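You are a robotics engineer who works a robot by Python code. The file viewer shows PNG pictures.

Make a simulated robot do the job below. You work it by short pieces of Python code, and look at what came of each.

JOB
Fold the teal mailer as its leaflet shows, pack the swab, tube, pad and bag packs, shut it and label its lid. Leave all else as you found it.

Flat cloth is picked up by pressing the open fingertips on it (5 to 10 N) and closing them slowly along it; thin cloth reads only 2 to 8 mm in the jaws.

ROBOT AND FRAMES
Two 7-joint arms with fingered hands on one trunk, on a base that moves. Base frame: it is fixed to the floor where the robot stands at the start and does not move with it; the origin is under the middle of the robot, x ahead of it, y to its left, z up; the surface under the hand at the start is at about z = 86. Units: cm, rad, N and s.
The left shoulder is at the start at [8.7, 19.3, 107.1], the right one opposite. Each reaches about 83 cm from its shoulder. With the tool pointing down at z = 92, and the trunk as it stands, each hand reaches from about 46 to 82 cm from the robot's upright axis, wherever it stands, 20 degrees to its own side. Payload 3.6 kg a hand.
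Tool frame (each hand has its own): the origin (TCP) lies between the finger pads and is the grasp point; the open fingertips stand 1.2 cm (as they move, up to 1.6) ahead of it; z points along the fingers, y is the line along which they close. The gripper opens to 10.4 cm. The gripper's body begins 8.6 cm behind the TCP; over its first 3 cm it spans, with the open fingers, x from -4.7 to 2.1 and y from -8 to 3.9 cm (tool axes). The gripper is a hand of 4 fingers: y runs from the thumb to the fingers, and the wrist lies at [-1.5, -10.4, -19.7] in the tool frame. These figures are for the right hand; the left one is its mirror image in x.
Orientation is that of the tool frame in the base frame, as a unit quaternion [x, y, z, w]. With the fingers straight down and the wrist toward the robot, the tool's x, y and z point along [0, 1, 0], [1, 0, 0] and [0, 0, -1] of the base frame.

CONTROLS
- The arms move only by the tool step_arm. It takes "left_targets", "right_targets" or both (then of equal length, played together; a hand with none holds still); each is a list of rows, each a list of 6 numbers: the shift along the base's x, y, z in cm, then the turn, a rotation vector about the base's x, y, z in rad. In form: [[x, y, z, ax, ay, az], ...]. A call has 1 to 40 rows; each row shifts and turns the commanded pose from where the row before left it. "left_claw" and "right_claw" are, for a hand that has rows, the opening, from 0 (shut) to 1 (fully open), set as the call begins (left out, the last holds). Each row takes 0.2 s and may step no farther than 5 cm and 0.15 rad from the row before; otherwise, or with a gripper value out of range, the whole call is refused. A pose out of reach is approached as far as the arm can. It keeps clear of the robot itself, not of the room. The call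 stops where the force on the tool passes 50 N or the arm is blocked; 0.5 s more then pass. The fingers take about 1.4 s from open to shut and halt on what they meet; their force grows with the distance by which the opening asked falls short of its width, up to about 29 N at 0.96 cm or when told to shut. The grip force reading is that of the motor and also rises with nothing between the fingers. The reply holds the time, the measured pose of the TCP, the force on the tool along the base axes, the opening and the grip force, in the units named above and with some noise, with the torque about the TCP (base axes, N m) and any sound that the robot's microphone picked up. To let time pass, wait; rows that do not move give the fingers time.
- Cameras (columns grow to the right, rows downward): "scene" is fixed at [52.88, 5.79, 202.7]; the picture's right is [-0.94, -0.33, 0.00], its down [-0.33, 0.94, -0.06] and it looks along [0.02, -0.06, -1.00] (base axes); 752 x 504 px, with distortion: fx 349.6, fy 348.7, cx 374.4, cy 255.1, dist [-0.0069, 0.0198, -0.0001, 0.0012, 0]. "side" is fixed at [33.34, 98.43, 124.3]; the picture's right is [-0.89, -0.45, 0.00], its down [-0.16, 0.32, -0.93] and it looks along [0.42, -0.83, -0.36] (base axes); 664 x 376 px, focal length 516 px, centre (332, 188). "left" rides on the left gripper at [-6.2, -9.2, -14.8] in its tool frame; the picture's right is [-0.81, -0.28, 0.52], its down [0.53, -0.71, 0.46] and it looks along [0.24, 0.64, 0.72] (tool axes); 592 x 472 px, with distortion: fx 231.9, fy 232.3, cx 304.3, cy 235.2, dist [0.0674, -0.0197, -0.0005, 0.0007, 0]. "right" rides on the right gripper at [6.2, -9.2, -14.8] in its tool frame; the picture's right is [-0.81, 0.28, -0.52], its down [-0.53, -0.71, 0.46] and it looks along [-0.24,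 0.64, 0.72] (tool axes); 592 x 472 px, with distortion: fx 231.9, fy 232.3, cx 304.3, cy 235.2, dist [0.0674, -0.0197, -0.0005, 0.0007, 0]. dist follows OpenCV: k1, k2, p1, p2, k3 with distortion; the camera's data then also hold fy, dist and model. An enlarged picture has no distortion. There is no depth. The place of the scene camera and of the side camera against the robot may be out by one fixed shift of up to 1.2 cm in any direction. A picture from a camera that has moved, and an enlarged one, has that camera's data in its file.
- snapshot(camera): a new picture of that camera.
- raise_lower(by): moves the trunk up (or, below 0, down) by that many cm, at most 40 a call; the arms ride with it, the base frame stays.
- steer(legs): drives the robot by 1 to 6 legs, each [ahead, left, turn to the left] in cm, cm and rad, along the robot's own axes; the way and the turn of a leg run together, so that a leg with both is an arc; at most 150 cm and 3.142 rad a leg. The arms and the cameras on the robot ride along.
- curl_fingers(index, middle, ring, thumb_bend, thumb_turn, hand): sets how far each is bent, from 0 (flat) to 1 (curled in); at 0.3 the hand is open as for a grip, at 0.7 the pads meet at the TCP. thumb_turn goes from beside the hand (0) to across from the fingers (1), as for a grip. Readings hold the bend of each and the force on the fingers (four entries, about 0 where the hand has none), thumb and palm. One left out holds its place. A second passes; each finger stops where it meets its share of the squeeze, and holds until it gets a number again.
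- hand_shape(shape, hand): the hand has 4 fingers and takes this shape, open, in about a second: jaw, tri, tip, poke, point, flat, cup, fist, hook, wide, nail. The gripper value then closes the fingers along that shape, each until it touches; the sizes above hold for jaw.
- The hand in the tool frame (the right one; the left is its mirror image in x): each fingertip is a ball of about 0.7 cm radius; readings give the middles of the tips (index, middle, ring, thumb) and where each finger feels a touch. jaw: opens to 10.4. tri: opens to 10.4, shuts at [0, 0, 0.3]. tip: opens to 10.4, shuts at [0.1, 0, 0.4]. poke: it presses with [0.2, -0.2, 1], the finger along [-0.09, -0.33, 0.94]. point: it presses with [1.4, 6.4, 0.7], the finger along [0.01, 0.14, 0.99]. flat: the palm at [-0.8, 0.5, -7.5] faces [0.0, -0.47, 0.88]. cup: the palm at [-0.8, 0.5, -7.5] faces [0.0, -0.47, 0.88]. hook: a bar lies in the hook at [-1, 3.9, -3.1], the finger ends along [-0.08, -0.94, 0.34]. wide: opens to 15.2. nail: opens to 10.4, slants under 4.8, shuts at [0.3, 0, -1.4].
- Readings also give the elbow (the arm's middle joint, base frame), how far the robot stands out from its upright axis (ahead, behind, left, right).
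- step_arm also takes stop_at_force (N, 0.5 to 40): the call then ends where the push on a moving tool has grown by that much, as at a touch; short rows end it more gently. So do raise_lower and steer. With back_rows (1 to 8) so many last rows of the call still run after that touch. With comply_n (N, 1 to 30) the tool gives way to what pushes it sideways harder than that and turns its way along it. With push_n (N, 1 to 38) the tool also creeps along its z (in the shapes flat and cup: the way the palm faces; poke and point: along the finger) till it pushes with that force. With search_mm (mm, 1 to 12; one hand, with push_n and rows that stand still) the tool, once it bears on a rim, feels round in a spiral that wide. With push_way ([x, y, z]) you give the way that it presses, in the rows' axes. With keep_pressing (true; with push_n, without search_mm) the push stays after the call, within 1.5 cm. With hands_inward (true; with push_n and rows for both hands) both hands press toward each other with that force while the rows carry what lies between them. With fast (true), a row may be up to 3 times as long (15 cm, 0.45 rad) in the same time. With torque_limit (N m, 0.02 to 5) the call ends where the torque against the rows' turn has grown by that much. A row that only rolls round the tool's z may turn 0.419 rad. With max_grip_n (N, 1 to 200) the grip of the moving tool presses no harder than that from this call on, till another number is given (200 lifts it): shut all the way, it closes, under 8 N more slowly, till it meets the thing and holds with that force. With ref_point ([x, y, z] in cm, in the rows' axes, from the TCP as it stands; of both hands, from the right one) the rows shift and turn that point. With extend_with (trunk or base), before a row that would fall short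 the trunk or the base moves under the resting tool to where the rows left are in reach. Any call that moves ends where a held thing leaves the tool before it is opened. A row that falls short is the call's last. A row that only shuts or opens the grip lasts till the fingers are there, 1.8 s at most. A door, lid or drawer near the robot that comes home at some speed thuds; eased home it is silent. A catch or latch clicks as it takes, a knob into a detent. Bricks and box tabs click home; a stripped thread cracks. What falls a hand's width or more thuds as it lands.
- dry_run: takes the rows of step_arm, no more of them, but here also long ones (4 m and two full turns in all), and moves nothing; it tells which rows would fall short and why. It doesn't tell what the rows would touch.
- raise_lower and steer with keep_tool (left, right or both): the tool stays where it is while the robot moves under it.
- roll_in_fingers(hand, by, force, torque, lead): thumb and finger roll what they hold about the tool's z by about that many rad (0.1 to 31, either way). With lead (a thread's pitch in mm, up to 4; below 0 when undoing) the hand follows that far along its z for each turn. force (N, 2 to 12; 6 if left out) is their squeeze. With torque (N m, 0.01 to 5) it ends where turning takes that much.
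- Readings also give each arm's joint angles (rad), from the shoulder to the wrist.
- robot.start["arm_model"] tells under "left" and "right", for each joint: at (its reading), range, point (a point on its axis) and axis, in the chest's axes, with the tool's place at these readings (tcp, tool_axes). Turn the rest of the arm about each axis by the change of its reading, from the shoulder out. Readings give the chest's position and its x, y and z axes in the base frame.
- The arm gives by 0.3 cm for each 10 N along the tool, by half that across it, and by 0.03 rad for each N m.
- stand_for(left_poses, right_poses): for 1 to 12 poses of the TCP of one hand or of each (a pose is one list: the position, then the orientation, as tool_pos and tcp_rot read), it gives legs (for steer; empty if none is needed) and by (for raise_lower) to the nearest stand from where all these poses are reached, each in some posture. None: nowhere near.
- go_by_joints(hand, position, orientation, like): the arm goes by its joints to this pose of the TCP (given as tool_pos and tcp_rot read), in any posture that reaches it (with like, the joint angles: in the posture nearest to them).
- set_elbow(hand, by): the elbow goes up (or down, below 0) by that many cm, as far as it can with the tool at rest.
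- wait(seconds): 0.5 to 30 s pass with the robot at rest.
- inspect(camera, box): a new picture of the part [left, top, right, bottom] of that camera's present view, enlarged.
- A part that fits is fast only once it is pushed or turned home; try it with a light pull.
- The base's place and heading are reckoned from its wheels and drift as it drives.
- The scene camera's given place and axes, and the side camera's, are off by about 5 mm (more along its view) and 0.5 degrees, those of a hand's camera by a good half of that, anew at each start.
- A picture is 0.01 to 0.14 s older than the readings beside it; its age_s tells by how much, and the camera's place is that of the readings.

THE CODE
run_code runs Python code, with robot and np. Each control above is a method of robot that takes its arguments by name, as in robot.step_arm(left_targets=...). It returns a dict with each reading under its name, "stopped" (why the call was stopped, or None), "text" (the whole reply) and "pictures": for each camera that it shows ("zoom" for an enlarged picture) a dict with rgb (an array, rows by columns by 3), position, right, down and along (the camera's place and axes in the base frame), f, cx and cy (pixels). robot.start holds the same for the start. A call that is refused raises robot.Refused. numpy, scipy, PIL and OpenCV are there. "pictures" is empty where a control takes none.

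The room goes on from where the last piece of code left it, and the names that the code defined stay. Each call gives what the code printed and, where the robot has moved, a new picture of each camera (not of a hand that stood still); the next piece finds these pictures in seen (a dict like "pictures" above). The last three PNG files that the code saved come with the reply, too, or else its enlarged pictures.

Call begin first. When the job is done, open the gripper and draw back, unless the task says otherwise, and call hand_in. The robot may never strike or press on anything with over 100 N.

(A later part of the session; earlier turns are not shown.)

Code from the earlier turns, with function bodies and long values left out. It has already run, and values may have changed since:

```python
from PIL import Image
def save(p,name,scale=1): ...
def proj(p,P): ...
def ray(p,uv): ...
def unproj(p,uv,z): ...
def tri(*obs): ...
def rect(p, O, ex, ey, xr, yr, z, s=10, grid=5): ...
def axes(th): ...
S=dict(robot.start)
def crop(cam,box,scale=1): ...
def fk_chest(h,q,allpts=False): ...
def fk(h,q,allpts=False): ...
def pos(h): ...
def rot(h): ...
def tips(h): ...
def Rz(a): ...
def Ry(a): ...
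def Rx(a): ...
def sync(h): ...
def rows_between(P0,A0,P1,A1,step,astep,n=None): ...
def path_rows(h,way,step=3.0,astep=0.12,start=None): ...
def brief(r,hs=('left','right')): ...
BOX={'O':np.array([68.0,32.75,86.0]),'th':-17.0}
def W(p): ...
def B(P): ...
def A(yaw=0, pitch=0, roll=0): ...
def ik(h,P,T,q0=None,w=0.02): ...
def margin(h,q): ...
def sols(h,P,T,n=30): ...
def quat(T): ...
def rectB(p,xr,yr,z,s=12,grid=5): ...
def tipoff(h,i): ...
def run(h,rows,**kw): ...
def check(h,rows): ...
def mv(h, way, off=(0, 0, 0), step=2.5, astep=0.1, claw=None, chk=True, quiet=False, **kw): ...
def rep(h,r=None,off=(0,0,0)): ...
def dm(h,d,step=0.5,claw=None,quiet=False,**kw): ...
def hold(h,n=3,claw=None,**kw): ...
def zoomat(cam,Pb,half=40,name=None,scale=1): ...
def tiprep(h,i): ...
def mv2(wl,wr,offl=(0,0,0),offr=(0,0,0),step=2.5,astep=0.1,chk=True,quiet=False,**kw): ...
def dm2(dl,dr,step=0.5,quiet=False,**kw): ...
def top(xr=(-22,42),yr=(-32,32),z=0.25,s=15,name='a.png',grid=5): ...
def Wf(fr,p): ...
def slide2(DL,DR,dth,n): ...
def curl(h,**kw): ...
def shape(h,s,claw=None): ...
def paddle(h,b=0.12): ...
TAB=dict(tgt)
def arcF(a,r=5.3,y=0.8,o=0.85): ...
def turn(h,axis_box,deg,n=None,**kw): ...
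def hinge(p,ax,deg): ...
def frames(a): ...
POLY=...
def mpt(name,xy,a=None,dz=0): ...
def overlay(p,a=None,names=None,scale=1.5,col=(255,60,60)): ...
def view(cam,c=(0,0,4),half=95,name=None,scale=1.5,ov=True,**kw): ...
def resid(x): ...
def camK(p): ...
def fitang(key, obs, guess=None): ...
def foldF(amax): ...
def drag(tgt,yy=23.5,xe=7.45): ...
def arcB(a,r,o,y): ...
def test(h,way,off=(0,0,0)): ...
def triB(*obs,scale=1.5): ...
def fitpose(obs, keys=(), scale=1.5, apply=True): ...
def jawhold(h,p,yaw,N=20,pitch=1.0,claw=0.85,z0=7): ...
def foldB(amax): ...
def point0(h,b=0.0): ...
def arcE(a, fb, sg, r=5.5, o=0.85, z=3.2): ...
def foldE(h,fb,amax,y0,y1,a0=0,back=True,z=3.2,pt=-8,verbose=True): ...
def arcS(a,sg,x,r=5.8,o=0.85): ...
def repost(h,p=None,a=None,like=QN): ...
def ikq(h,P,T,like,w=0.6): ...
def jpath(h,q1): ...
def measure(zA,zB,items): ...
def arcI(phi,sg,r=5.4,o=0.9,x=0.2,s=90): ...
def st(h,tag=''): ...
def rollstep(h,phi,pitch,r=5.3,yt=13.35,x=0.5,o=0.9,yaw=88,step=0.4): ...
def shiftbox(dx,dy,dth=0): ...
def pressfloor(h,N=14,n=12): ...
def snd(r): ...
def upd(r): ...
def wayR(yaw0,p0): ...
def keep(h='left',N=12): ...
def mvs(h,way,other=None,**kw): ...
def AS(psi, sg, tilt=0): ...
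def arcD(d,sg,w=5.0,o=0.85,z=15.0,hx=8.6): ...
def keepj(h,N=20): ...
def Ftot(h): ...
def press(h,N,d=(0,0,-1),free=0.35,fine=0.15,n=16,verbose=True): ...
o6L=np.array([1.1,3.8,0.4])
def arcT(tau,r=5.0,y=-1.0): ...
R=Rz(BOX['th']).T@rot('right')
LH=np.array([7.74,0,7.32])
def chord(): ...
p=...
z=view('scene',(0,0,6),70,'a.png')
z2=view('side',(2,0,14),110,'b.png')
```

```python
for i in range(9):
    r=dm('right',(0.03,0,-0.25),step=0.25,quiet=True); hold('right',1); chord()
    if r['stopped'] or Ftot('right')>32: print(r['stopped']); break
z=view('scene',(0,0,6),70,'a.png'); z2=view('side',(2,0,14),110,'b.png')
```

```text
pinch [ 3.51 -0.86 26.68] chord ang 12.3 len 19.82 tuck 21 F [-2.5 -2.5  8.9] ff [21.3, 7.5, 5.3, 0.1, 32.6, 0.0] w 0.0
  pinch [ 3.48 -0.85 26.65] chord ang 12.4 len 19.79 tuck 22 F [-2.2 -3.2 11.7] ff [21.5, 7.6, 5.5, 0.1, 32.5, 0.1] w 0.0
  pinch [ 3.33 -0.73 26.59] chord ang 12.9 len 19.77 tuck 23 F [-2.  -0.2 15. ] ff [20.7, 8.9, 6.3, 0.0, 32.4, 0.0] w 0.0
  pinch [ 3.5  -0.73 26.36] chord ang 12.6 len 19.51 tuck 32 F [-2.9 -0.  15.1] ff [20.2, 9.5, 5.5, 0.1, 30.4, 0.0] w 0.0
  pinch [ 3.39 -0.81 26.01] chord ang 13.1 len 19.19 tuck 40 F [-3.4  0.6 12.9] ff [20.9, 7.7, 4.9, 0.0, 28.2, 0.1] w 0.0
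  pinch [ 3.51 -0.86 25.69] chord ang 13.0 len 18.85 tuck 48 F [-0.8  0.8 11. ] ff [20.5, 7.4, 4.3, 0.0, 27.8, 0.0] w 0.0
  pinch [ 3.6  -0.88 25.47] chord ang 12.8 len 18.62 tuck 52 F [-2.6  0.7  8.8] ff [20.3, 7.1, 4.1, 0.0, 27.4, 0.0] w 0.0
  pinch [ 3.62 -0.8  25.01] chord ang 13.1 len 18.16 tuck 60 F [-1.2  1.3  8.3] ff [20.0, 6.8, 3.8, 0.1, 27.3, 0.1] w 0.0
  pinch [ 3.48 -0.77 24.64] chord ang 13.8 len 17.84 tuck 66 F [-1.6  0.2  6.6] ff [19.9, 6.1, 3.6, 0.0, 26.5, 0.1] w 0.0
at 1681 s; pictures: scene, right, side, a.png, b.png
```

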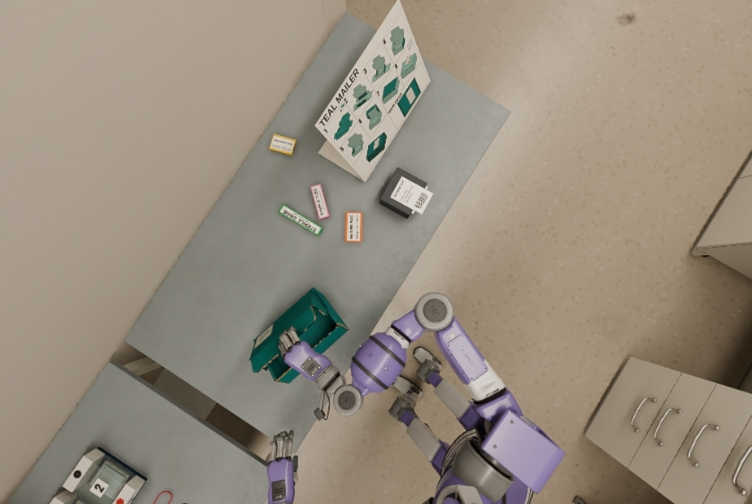

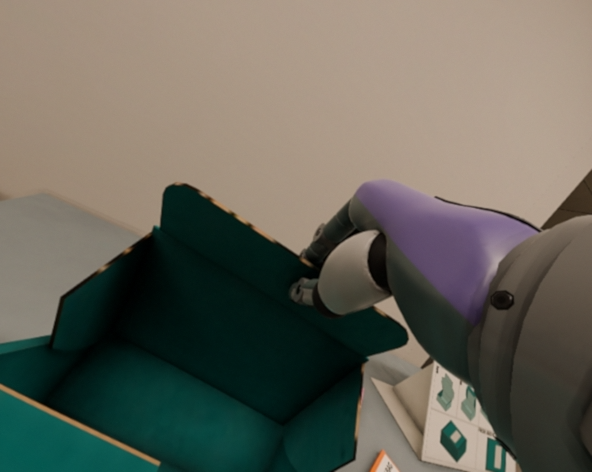

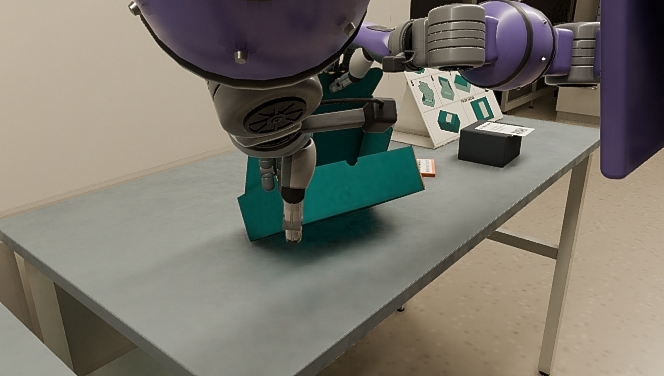

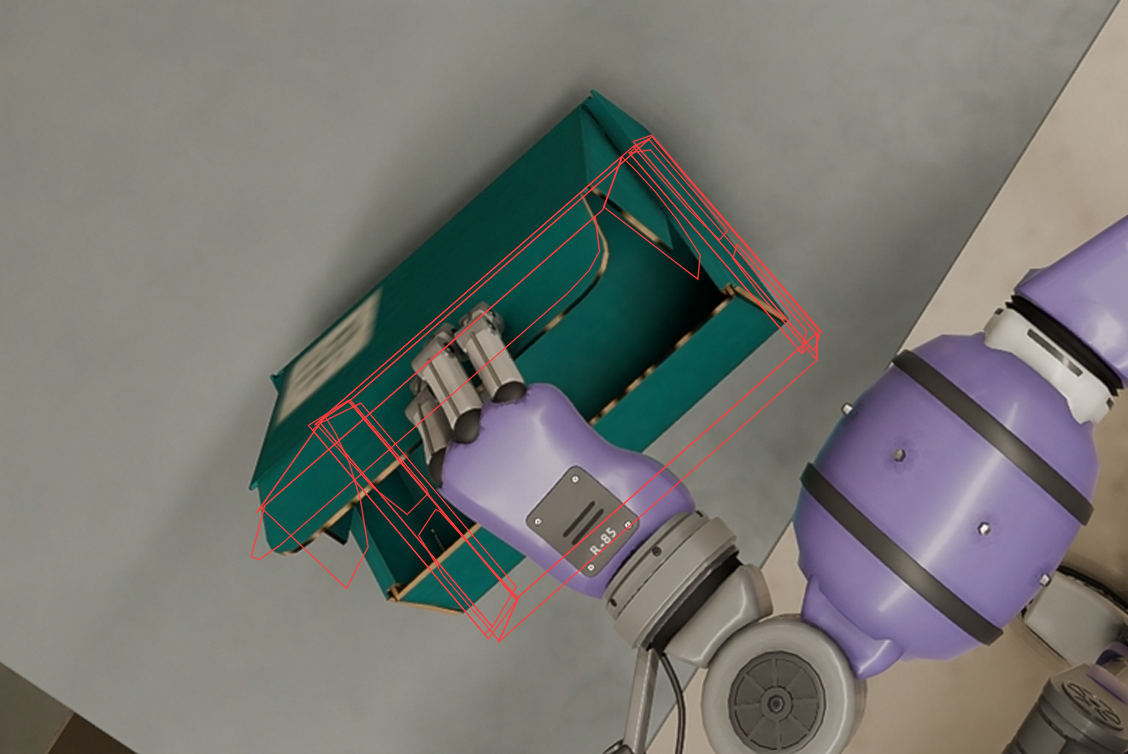

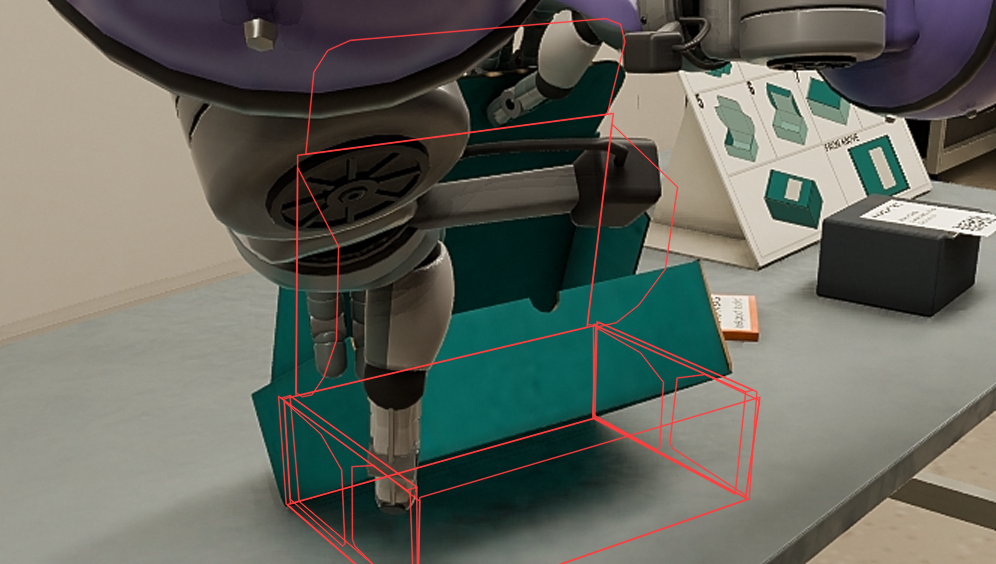

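```python
for i in range(8):
    r=dm('right',(0.05,0,0.27),step=0.15,quiet=True); hold('right',1); chord()
    if r['stopped'] or Ftot('right')>32: print(r['stopped']); break
z=view('scene',(0,0,6),70,'a.png'); z2=view('side',(2,0,14),110,'b.png')
```

```text
pinch [ 3.6  -0.83 24.67] chord ang 13.4 len 17.84 tuck 66 F [-0.9  1.1  3.9] ff [19.5, 5.3, 3.4, 0.0, 26.5, 0.0] w 0.0
  pinch [ 3.65 -0.9  24.91] chord ang 13.1 len 18.06 tuck 62 F [-1.3 -0.6  4.3] ff [19.4, 5.3, 3.3, 0.0, 26.7, 0.0] w 0.0
  pinch [ 3.77 -0.94 25.18] chord ang 12.5 len 18.30 tuck 58 F [-0.2  0.3  2.3] ff [19.4, 5.3, 3.0, 0.1, 26.9, 0.0] w 0.0
  pinch [ 3.89 -0.86 25.51] chord ang 11.9 len 18.59 tuck 53 F [-0.9 -0.6  3.5] ff [19.3, 5.2, 3.1, 0.0, 27.0, 0.0] w 0.0
  pinch [ 4.06 -0.86 25.6 ] chord ang 11.4 len 18.65 tuck 52 F [0.1 0.5 0.1] ff [18.6, 5.5, 1.9, 0.0, 26.6, 0.0] w 0.0
  pinch [ 4.01 -0.87 25.95] chord ang 11.3 len 19.00 tuck 45 F [-0.4 -0.   0. ] ff [18.5, 5.1, 2.4, 0.0, 26.6, 0.0] w 0.0
  pinch [ 4.13 -0.91 26.27] chord ang 10.8 len 19.29 tuck 38 F [ 0.  -0.2  0.2] ff [18.9, 4.7, 2.3, 0.0, 26.7, 0.0] w 0.0
  pinch [ 3.99 -0.89 26.44] chord ang 11.1 len 19.48 tuck 33 F [ 0.2 -0.3  0.6] ff [18.9, 4.9, 2.3, 0.0, 26.6, 0.0] w 0.0
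at 1690 s; pictures: scene, right, side, a.png, b.png
```

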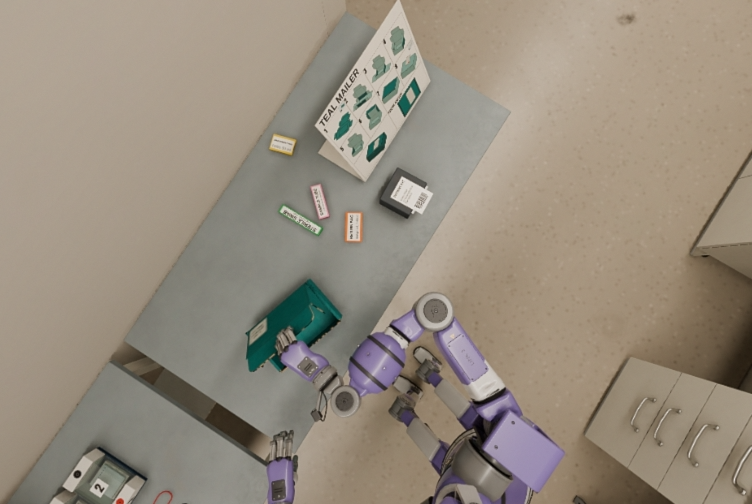

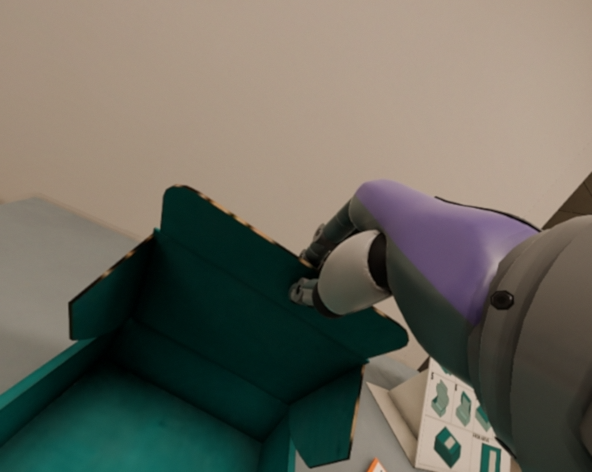

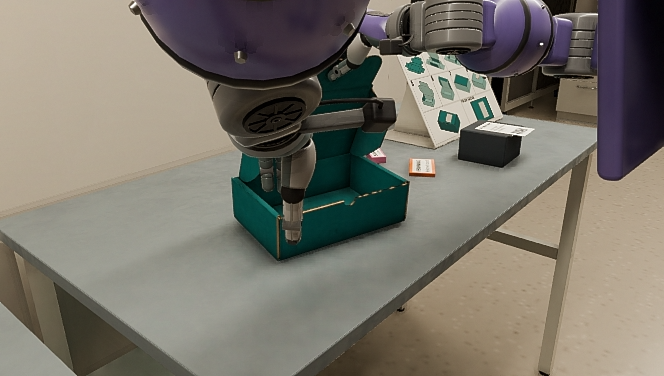

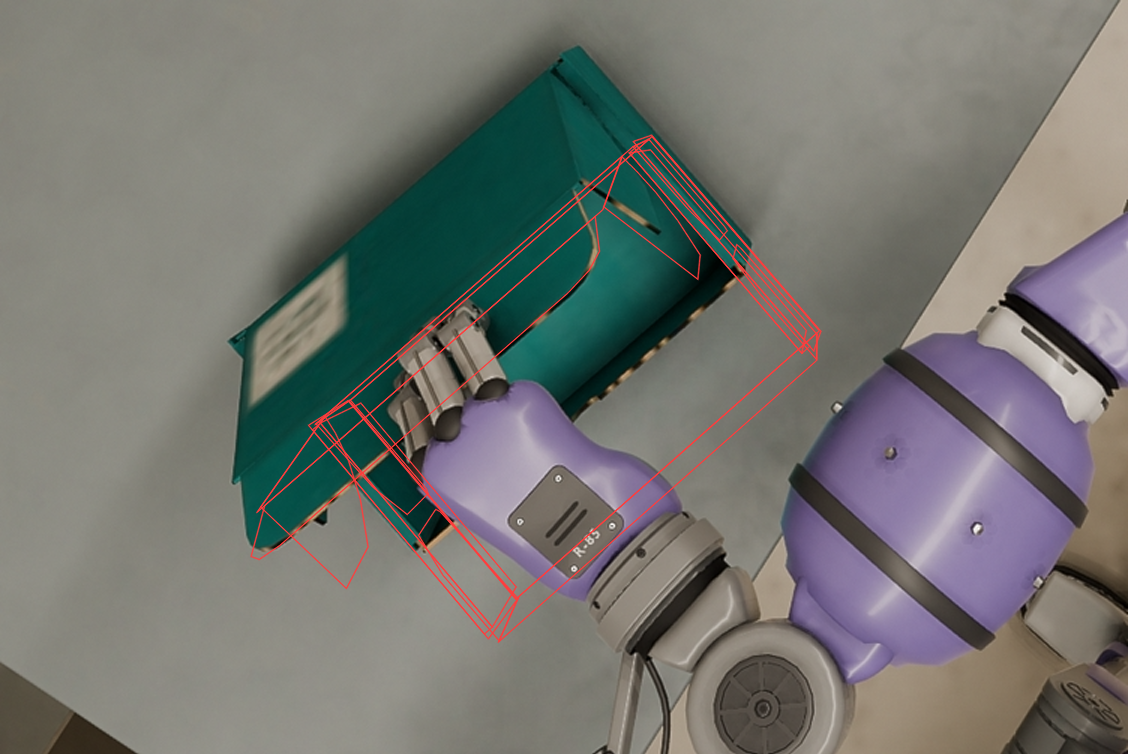

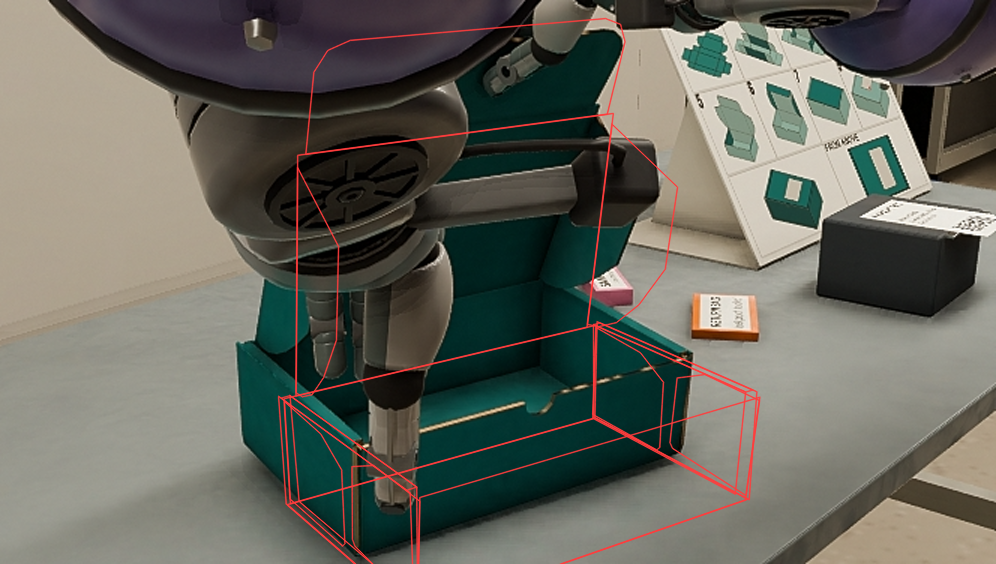

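```python
fitpose([(z,'F',(-15.12,-12),(742,272)),(z,'F',(-15.12,12),(424,549)),(z,'sL',(7.95,19.6),(228,342)),(z,'sR',(7.95,-19.6),(579,46)),(z,'lid',(30.52,11.2),(233,483)),(z,'tuck',(37.17,8.7),(265,551)),
(z2,'F',(-15.12,12),(359,445)),(z2,'F',(-15.12,-12),(688,357)),(z2,'F',(-7.87,-12),(683,452)),(z2,'sL',(7.95,19.6),(237,344)),(z2,'F',(-7.87,12),(361,553)),(z2,'lid',(30.52,-11.2),(601,113))],keys=('lid','tuck'))
chord()
r=dm('right',(0,0,1.0),step=0.25,quiet=True)
# carry: target box pose
tgt={'O':TAB['O']+Rz(TAB['th'])@np.array([5.0,-1.5,0]),'th':-15.0}
pb=B(pos('right')); Rb=Rz(BOX['th']).T@rot('right')
P1=tgt['O']+Rz(tgt['th'])@pb; R1=Rz(tgt['th'])@Rb
rows=path_rows('right',[(P1,R1)],0.5,0.02); print(len(rows),check('right',rows), P1-pos('right'))
print(B(pos('left')), W(B(pos('left'))))
```

```text
shift [ 6.47  0.05 -0.45] {'lid': np.float64(24.8), 'tuck': np.float64(6.8)} res [ -0.   5.  -2.   6.   7.  -5. -18.  12.   5. -10.  19. -27.  -2.   8.
  -0.   9.  -6.  12.  -2.  20.  -4.  11.  -8.  16.]
in table frame [16.08 -3.46  0.  ] -16.58
  pinch [-2.47 -0.96 26.44] chord ang 28.1 len 21.68 tuck 0 F [ 0.2 -0.3  0.6] ff [18.9, 4.9, 2.3, 0.0, 26.6, 0.0] w 0.0
23 every row is in reach [-10.35385004   3.78849809   0.        ]
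[-25.99754465  19.26354162  17.36      ] [ 58.57  57.95 103.36]
at 1691 s; pictures: scene, right, side
```

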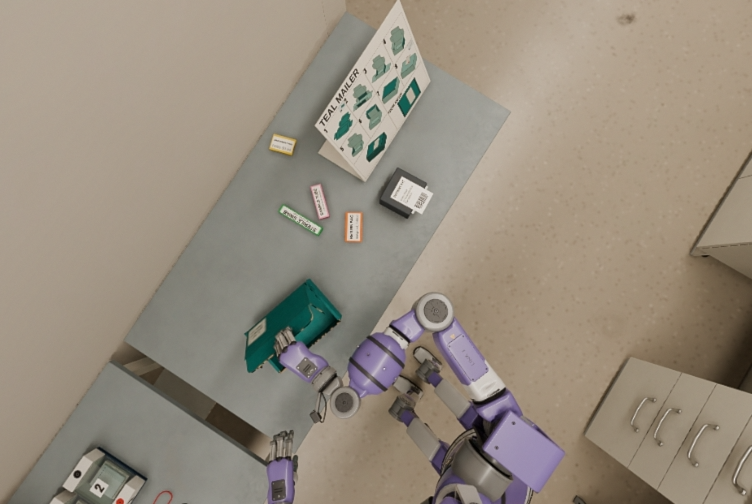

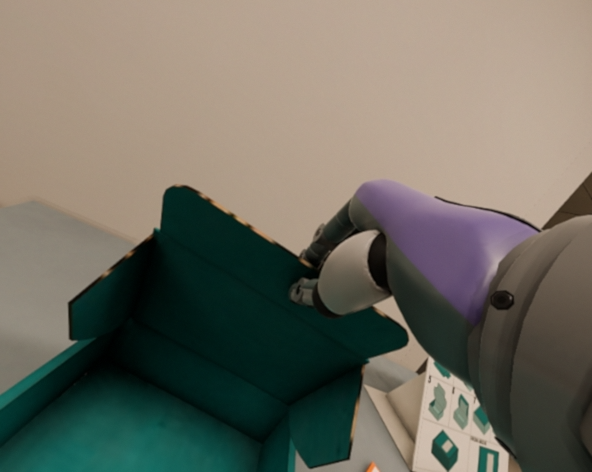

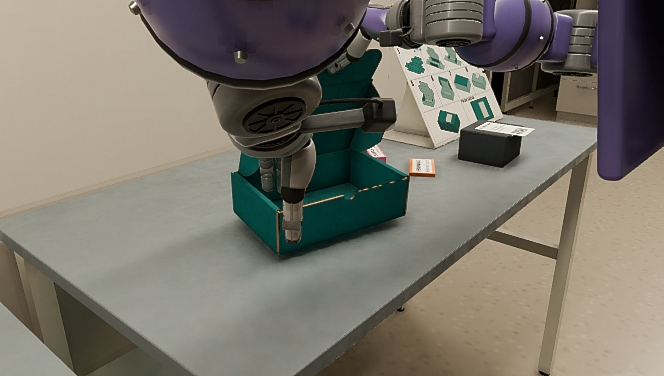

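```python
r=run('right',rows); BOX.update({'O':tgt['O'].copy(),'th':tgt['th']}); rep('right',r)
for i in range(16):
    r=dm('right',(0,0,-0.25),step=0.25,quiet=True); hold('right',2); rep('right',r)
    if S['right_wrist_force'][2]>1.6 or r['stopped']: break
z=view('scene',(0,0,6),70,'a.png'); z2=view('side',(2,0,14),110,'b.png')
```

```text
right pt [-2.33 -1.1  27.46] F [ 1.1 -0.   0.6] ff [18.6, 5.0, 2.4, 0.0, 26.5, 0.0] w 0.0 
  right pt [-2.29 -1.05 27.25] F [ 0.3 -0.7 -0.2] ff [19.2, 5.0, 3.2, 0.0, 27.8, 0.1] w 0.0 
  right pt [-2.29 -1.03 26.93] F [0.2 0.1 0.2] ff [18.9, 4.9, 3.2, 0.0, 27.6, 0.0] w 0.0 
  right pt [-2.23 -1.12 26.65] F [ 0.9 -0.3  0.1] ff [18.9, 4.6, 3.3, 0.0, 27.3, 0.0] w 0.0 
  right pt [-2.42 -0.99 26.46] F [-0.7  0.2  0.1] ff [18.9, 4.7, 3.3, 0.0, 27.4, 0.1] w 0.0 
  right pt [-2.29 -0.98 26.13] F [-0.3  0.   0.6] ff [18.7, 4.5, 3.2, 0.0, 26.9, 0.1] w 0.0 
  right pt [-2.34 -1.08 25.97] F [ 0.6 -0.  -0.5] ff [19.1, 4.3, 3.2, 0.0, 26.9, 0.1] w 0.0 
  right pt [-2.3  -0.99 25.62] F [ 0.1  0.2 -0.3] ff [19.2, 4.4, 3.2, 0.1, 26.8, 0.0] w 0.0 
  right pt [-2.34 -0.92 25.44] F [0.4 0.4 0.2] ff [19.2, 4.4, 3.2, 0.0, 26.9, 0.0] w 0.0 
  right pt [-2.33 -0.96 25.17] F [ 0.5 -0.4  0. ] ff [19.2, 4.4, 3.1, 0.0, 26.9, 0.1] w 0.0 
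  right pt [-2.43 -1.08 24.8 ] F [-0.3  0.7 -0.7] ff [19.2, 4.4, 3.1, 0.1, 26.9, 0.0] w 0.0 
  right pt [-2.42 -1.04 24.71] F [-1.2  0.1  1.5] ff [19.5, 4.5, 3.2, 0.1, 26.9, 0.1] w 0.0 
  right pt [-2.34 -1.08 24.46] F [-0.6 -1.   0.3] ff [19.2, 4.7, 3.3, 0.0, 26.8, 0.0] w 0.0 
  right pt [-2.41 -1.05 24.3 ] F [-1.2 -0.6  2.8] ff [19.9, 4.4, 3.5, 0.1, 27.1, 0.1] w 0.0
at 1710 s; pictures: scene, right, side, a.png, b.png
```

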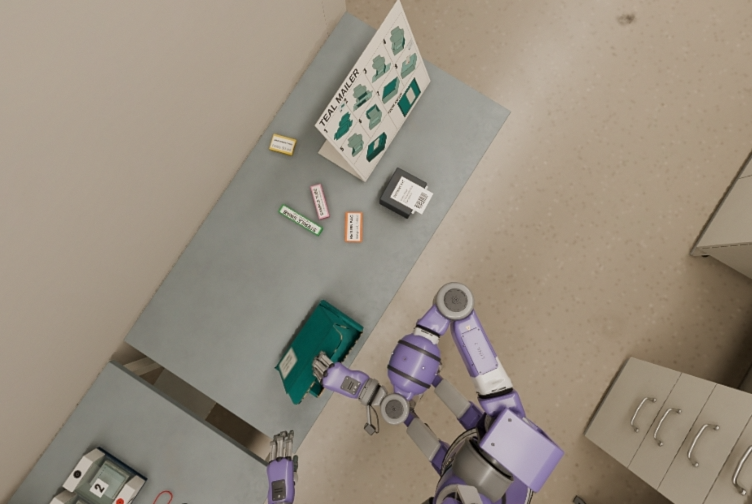

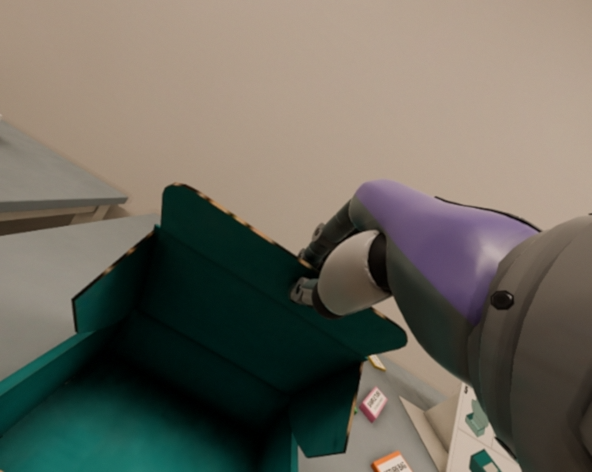

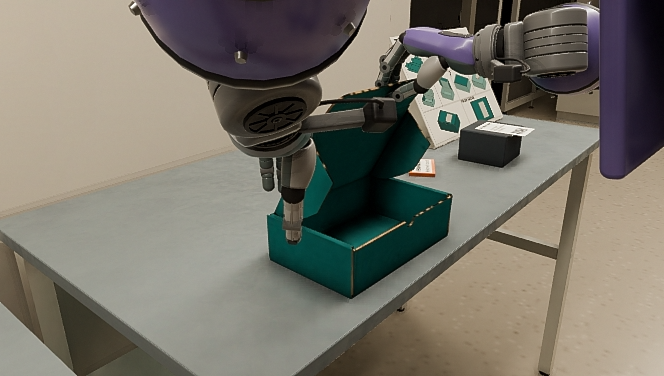

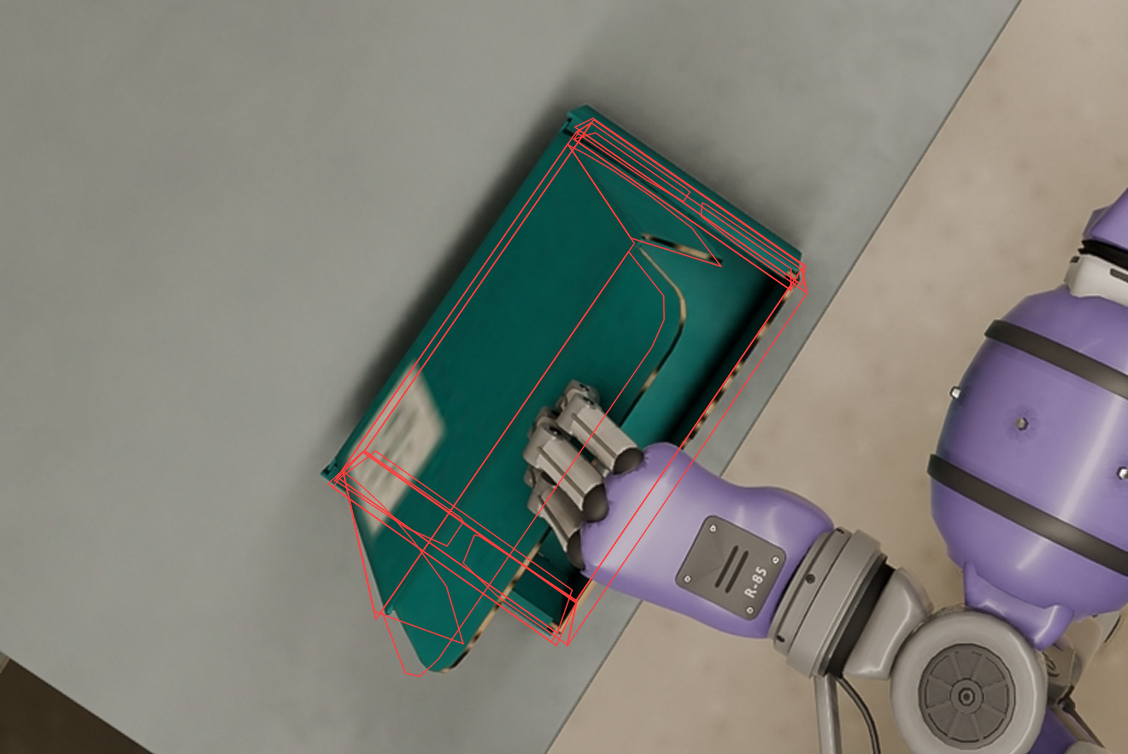

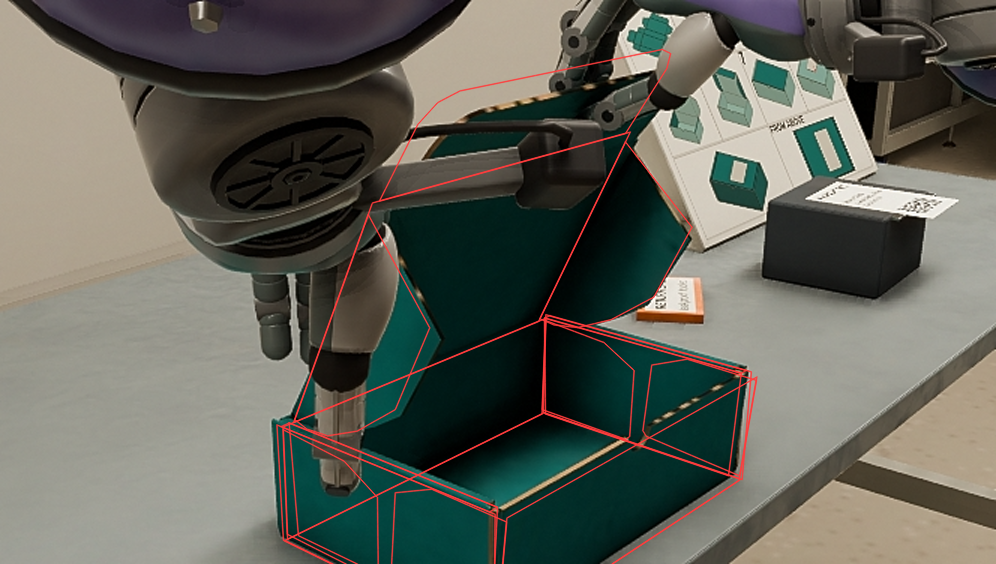

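```python
fitpose([(z,'F',(-15.12,-12),(796,281)),(z,'F',(-15.12,12),(556,633)),(z,'sL',(7.95,19.6),(321,472)),(z,'sR',(7.95,-19.6),(585,106)),(z,'sR',(-7.95,-19.6),(801,256)),(z,'lid',(30.52,11.2),(387,613)),(z,'tuck',(37.17,8.7),(443,671)),
(z2,'F',(-15.12,12),(496,509)),(z2,'F',(-15.12,-12),(743,374)),(z2,'F',(-7.87,-12),(738,476)),(z2,'sL',(7.95,19.6),(272,419)),(z2,'lid',(30.52,-11.2),(636,140))],keys=('lid','tuck'))
chord(); print(o6L, S['left_width'], tipoff('left',1))
test('left',[((-9,19,16),A(-45,35)),((-5.2,11.85,10),None),((-5.2,11.85,8.3),None)],tipoff('left',1))
mv('left',[((-10,19,16),A(-45,35)),((-5.6,12.2,10),None)],off=tipoff('left',1),step=1.5)
print(B(tips('left')).round(1))
z=view('scene',(0,0,6),70,'a.png'); z2=view('side',(2,0,14),110,'b.png'); z3=view('left',(-3,10,7),130,'c.png')
```

```text
shift [ 0.7  -0.36 -0.37] {'lid': np.float64(29.1), 'tuck': np.float64(2.9)} res [  4.   1.   2.   0.  -0.  -3. -15.   9.  -6.  18.  -1.  -1.   7. -19.
   2.   1.   7.  -1.  -6.  -1.   1.  -1.   2.   0.]
in table frame [ 5.69 -1.88  0.  ] -2.22
  pinch [-3.11 -0.71 24.3 ] chord ang 32.6 len 20.15 tuck 0 F [-1.2 -0.6  2.8] ff [19.9, 4.4, 3.5, 0.1, 27.1, 0.1] w 0.0
[1.1 3.8 0.4] 6.28 [1.04 3.72 0.38]
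left every row is in reach
  left pt [-5.76 12.31  9.89] F [ 0.2 -0.3 -0.4] ff [0.1, 0.0, 0.0, 0.0, 0.0, 0.0] w 6.28 
[[ -6.8  11.1   9.9]
 [ -5.8  12.3   9.9]
 [ -4.6  13.6  10.3]
 [-11.   16.    5.6]]
at 1713 s; pictures: scene, left, side, a.png, b.png, c.png
```

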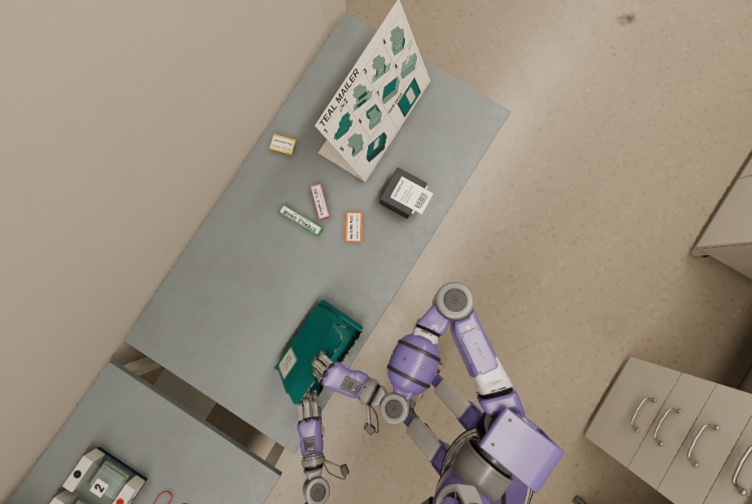

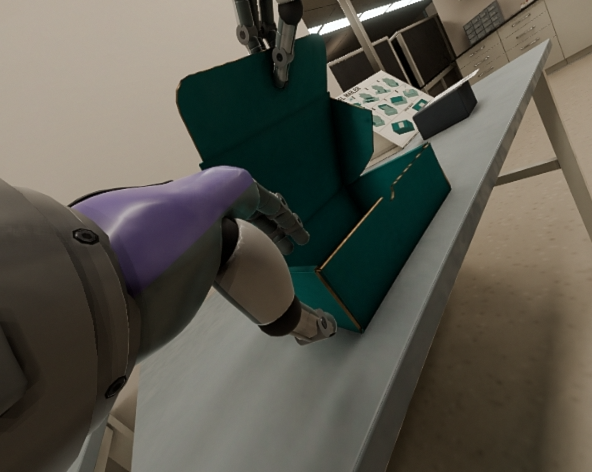

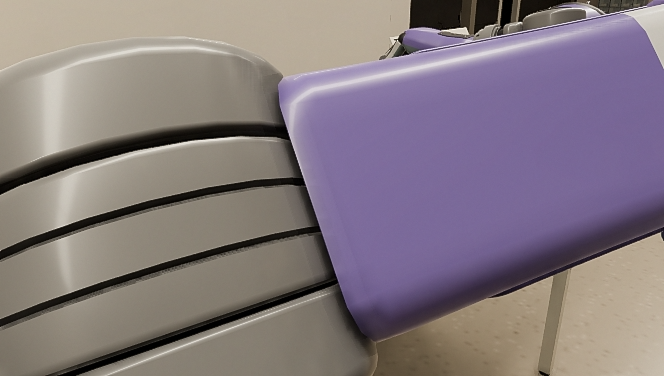

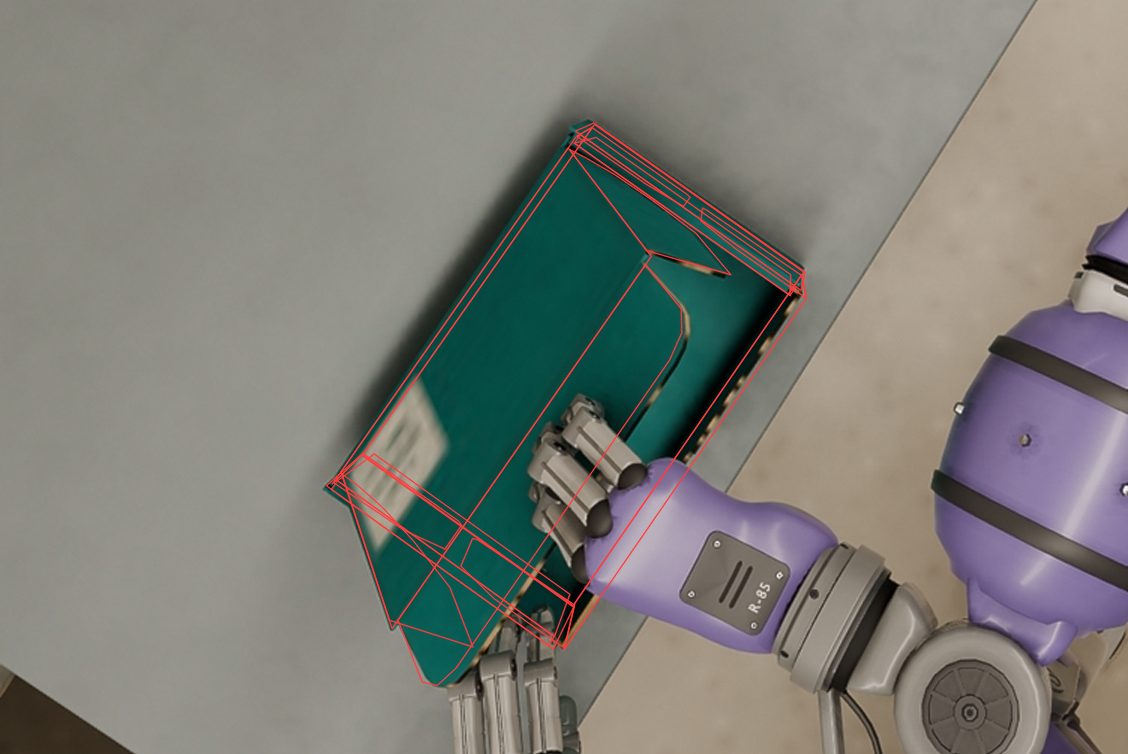

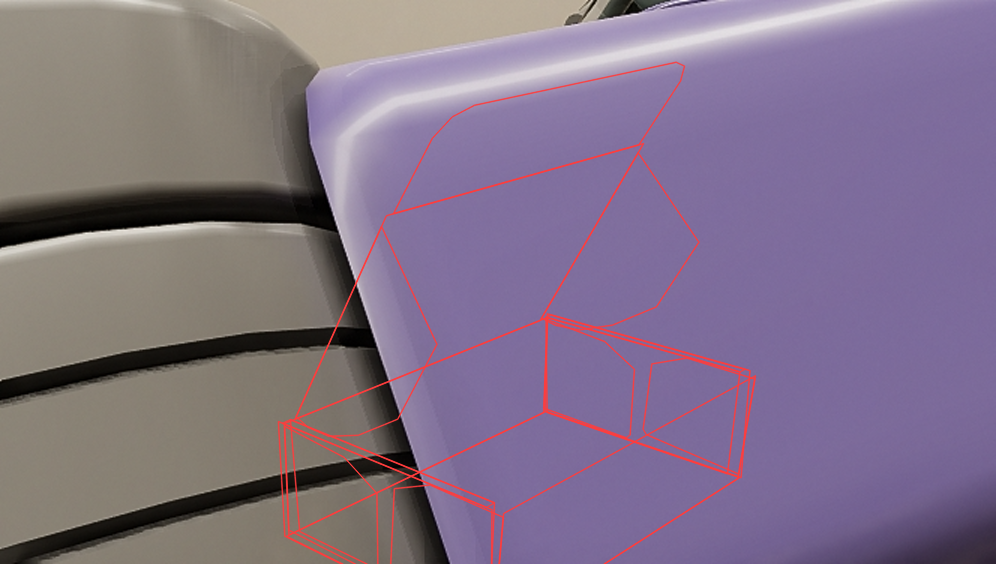

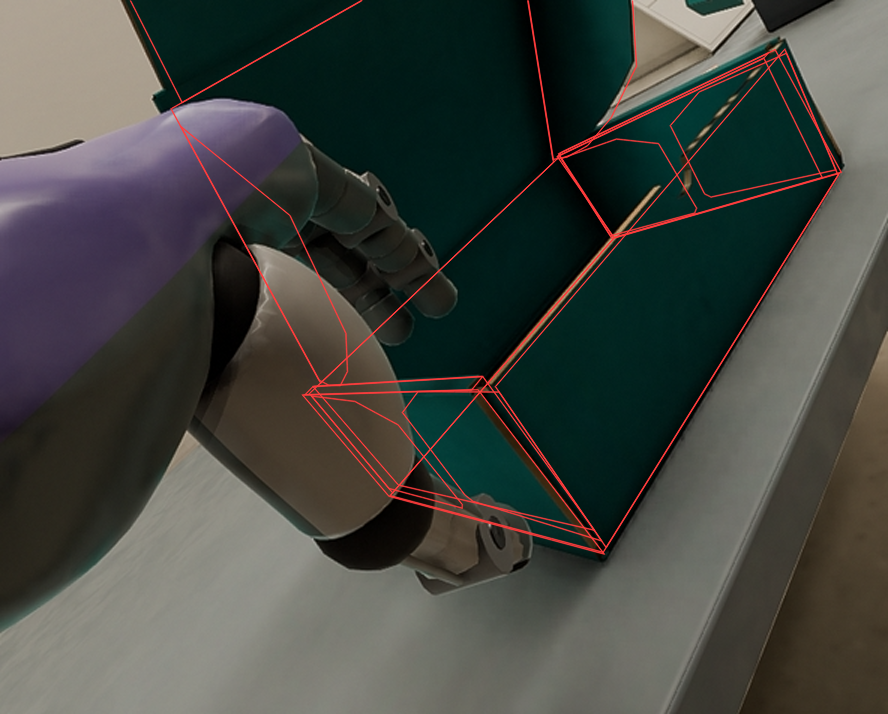

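```python
mv('left',[((-5.4,11.85,9.0),None)],off=tipoff('left',1),step=0.5)
press('left',12,free=0.25,fine=0.12,n=14)
z3=view('left',(-3,10,7),130,'c.png')
```

```text
left pt [-5.33 11.87  9.2 ] F [-0.8 -0.2  0.3] ff [0.0, 0.0, 0.0, 0.1, 0.1, 0.0] w 6.28 
 mid [-5.3 11.9  8.8] th [-10.6  15.6   4.5] F [-0.6  0.3  0.6] ff [0.1, 0.0, 0.0, 0.0, 0.1, 0.1] | hold 4.2 26.7
 mid [-5.3 11.9  8.6] th [-10.5  15.6   4.3] F [-0.1  0.6 -0.2] ff [0.0, 0.0, 0.1, 0.0, 0.1, 0.1] | hold 4.3 26.6
 mid [-5.3 12.   8.3] th [-10.5  15.6   4. ] F [-0.6 -0.2  0.3] ff [0.0, 0.0, 0.0, 0.0, 0.1, 0.0] | hold 4.3 26.8
 mid [-5.4 11.8  8.1] th [-10.6  15.5   3.8] F [-0.1  0.2 -0.7] ff [0.0, 0.2, 0.0, 0.0, 0.0, 0.0] | hold 4.3 26.7
 mid [-5.2 11.7  8. ] th [-10.6  15.5   3.6] F [-0.7 -1.3  0.8] ff [0.0, 0.7, 0.1, 0.0, 0.0, 0.0] | hold 4.3 26.8
 mid [-5.2 11.8  7.9] th [-10.6  15.5   3.5] F [-0.2  1.   1.5] ff [0.0, 1.0, 0.1, 0.0, 0.0, 0.0] | hold 4.2 26.5
 mid [-5.3 11.8  7.9] th [-10.6  15.6   3.5] F [-0.8 -1.8  3.2] ff [0.0, 1.6, 1.0, 0.0, 0.1, 0.1] | hold 4.2 26.6
 mid [-5.3 11.8  7.9] th [-10.6  15.6   3.4] F [ 0.4 -1.2  3.9] ff [0.0, 2.5, 2.0, 0.0, 0.1, 0.1] | hold 4.2 26.6
 mid [-5.3 11.6  7.9] th [-10.6  15.4   3.4] F [-1.1 -0.9  6.5] ff [0.0, 2.8, 4.0, 0.0, 0.0, 0.1] | hold 4.2 26.6
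 mid [-5.3 11.8  7.8] th [-10.6  15.6   3.3] F [-0.7  0.2  8.8] ff [0.0, 3.1, 5.7, 0.1, 0.0, 0.0] | hold 4.2 26.5
 mid [-5.3 11.8  7.8] th [-10.6  15.5   3.4] F [-1.5 -0.4  9.3] ff [0.1, 3.9, 7.2, 0.0, 0.0, 0.1] | hold 4.1 26.5
 mid [-5.3 11.8  7.8] th [-10.5  15.5   3.3] F [-0.9 -2.  10. ] ff [0.0, 4.2, 7.8, 0.0, 0.0, 0.0] | hold 4.3 26.6
at 1722 s; pictures: scene, left, side, c.png
```

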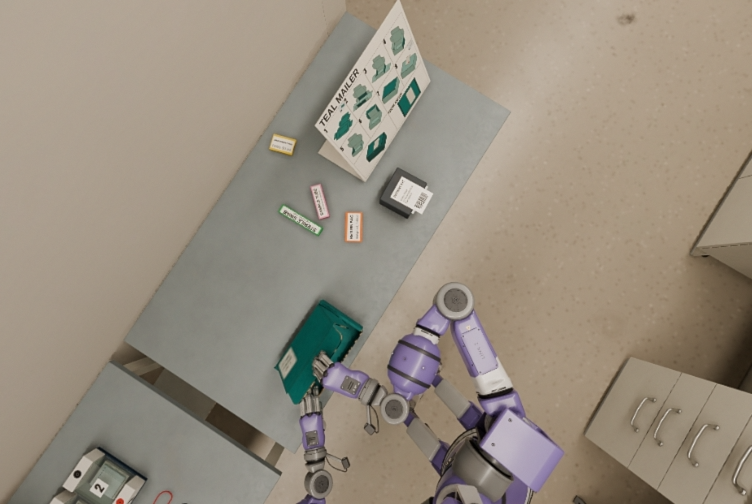

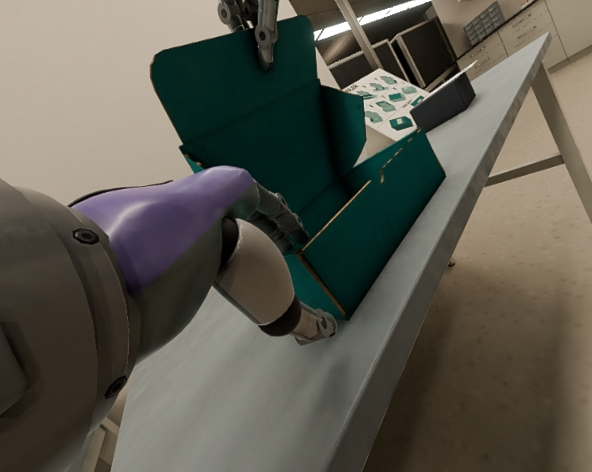

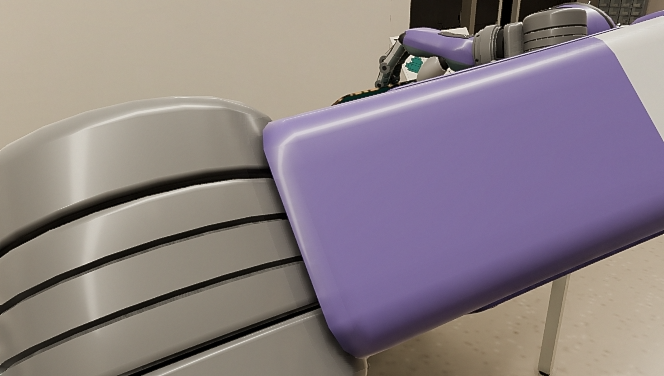

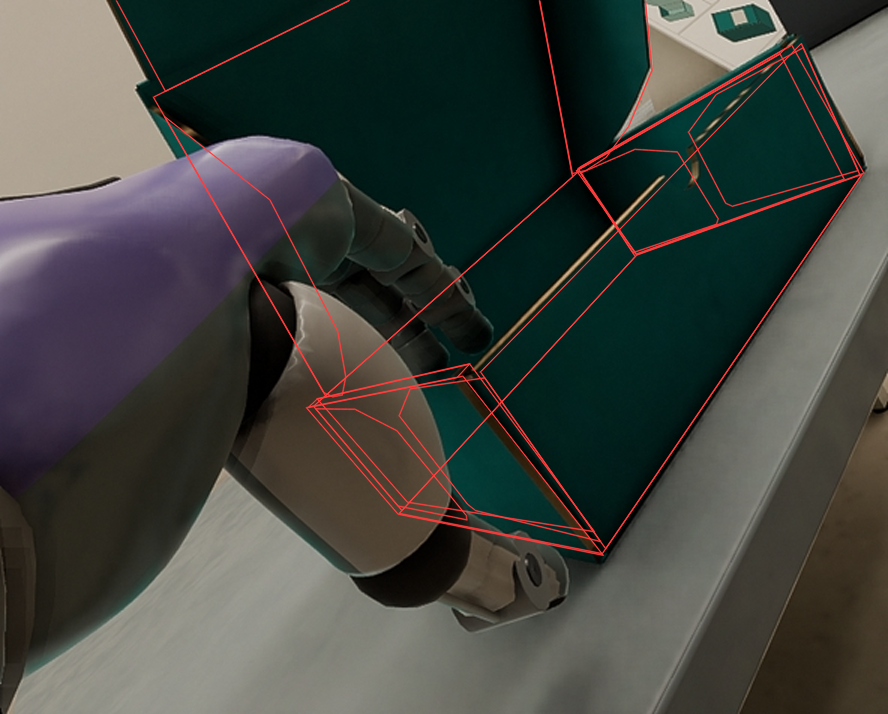

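```python
press('left',17,fine=0.12,n=8,verbose=False); st('left')
Rb=Rz(BOX['th']).T@rot('right'); yawR=np.degrees(np.arctan2(Rb[1,2],Rb[0,2])); pitR=np.degrees(np.arccos(-Rb[2,2])); print(yawR,pitR)
for a,pit in [(28,40),(23,38),(18,36),(13,34),(8,32),(4,30)]:
    L=20.05; p=(LH[0]-L*np.sin(np.radians(a)),-0.7,LH[2]+L*np.cos(np.radians(a)))
    r=mv('right',[(p,A(yawR-1,pit))],step=0.5,quiet=True); chord(); print('      left',S['left_finger forces'],(np.array(S['left_wrist_force'])@Rz(BOX['th'])).round(1))
    if r['stopped'] or Ftot('right')>15: print(r['stopped']); break
z=view('scene',(0,0,6),70,'a.png'); z3=view('left',(2,3,14),170,'c.png')
```

```text
mid [-5.2 11.8  7.7] th [-10.4  15.5   3.2] F [-0.8 -0.1 16. ] ff [0.0, 4.5, 13.3, 0.0, 0.0, 0.0] | hold 4.3 26.5
6.963251113421239 41.17674374993632
  pinch [-1.69 -0.7  24.95] chord ang 28.1 len 19.99 tuck 10 F [-1.9 -1.1  0.4] ff [19.0, 4.5, 3.5, 0.1, 27.4, 0.0] w 0.0
      left [0.0, 4.6, 14.1, 0.0, 0.0, 0.0] [ 0.  0. 17.]
  pinch [ 0.07 -0.68 25.76] chord ang 22.6 len 19.97 tuck 12 F [-0.9  0.1  0.7] ff [19.0, 4.5, 3.7, 0.0, 27.8, 0.0] w 0.0
      left [0.1, 4.4, 13.8, 0.1, 0.0, 0.0] [-0.7 -1.1 16. ]
  pinch [ 1.44 -0.59 26.29] chord ang 18.4 len 19.99 tuck 11 F [-0.4  1.7  0.3] ff [18.9, 4.2, 3.6, 0.0, 28.3, 0.1] w 0.0
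      left [0.0, 4.3, 15.7, 0.1, 0.0, 0.0] [-1.6 -0.1 17.5]
  pinch [ 3.25 -0.74 26.83] chord ang 13.0 len 20.02 tuck 7 F [-1.2  2.2  0.3] ff [19.5, 4.0, 3.3, 0.0, 28.6, 0.0] w 0.0
      left [0.0, 3.1, 15.1, 0.0, 0.0, 0.0] [-0.2 -2.1 16.4]
  pinch [ 4.9  -0.68 27.27] chord ang 8.1 len 20.15 tuck 0 F [-0.4  2.9  0.1] ff [19.7, 4.0, 3.8, 0.0, 29.5, 0.0] w 0.0
      left [0.1, 3.0, 14.8, 0.0, 0.1, 0.0] [-1.6 -1.8 16.8]
  pinch [ 6.33 -0.73 27.37] chord ang 4.0 len 20.10 tuck 0 F [-0.3  1.3  0. ] ff [20.3, 4.1, 4.1, 0.0, 30.4, 0.0] w 0.0
      left [0.0, 2.4, 15.5, 0.0, 0.1, 0.1] [ 0.4 -1.7 16.5]
at 1732 s; pictures: scene, right, side, a.png, c.png
```

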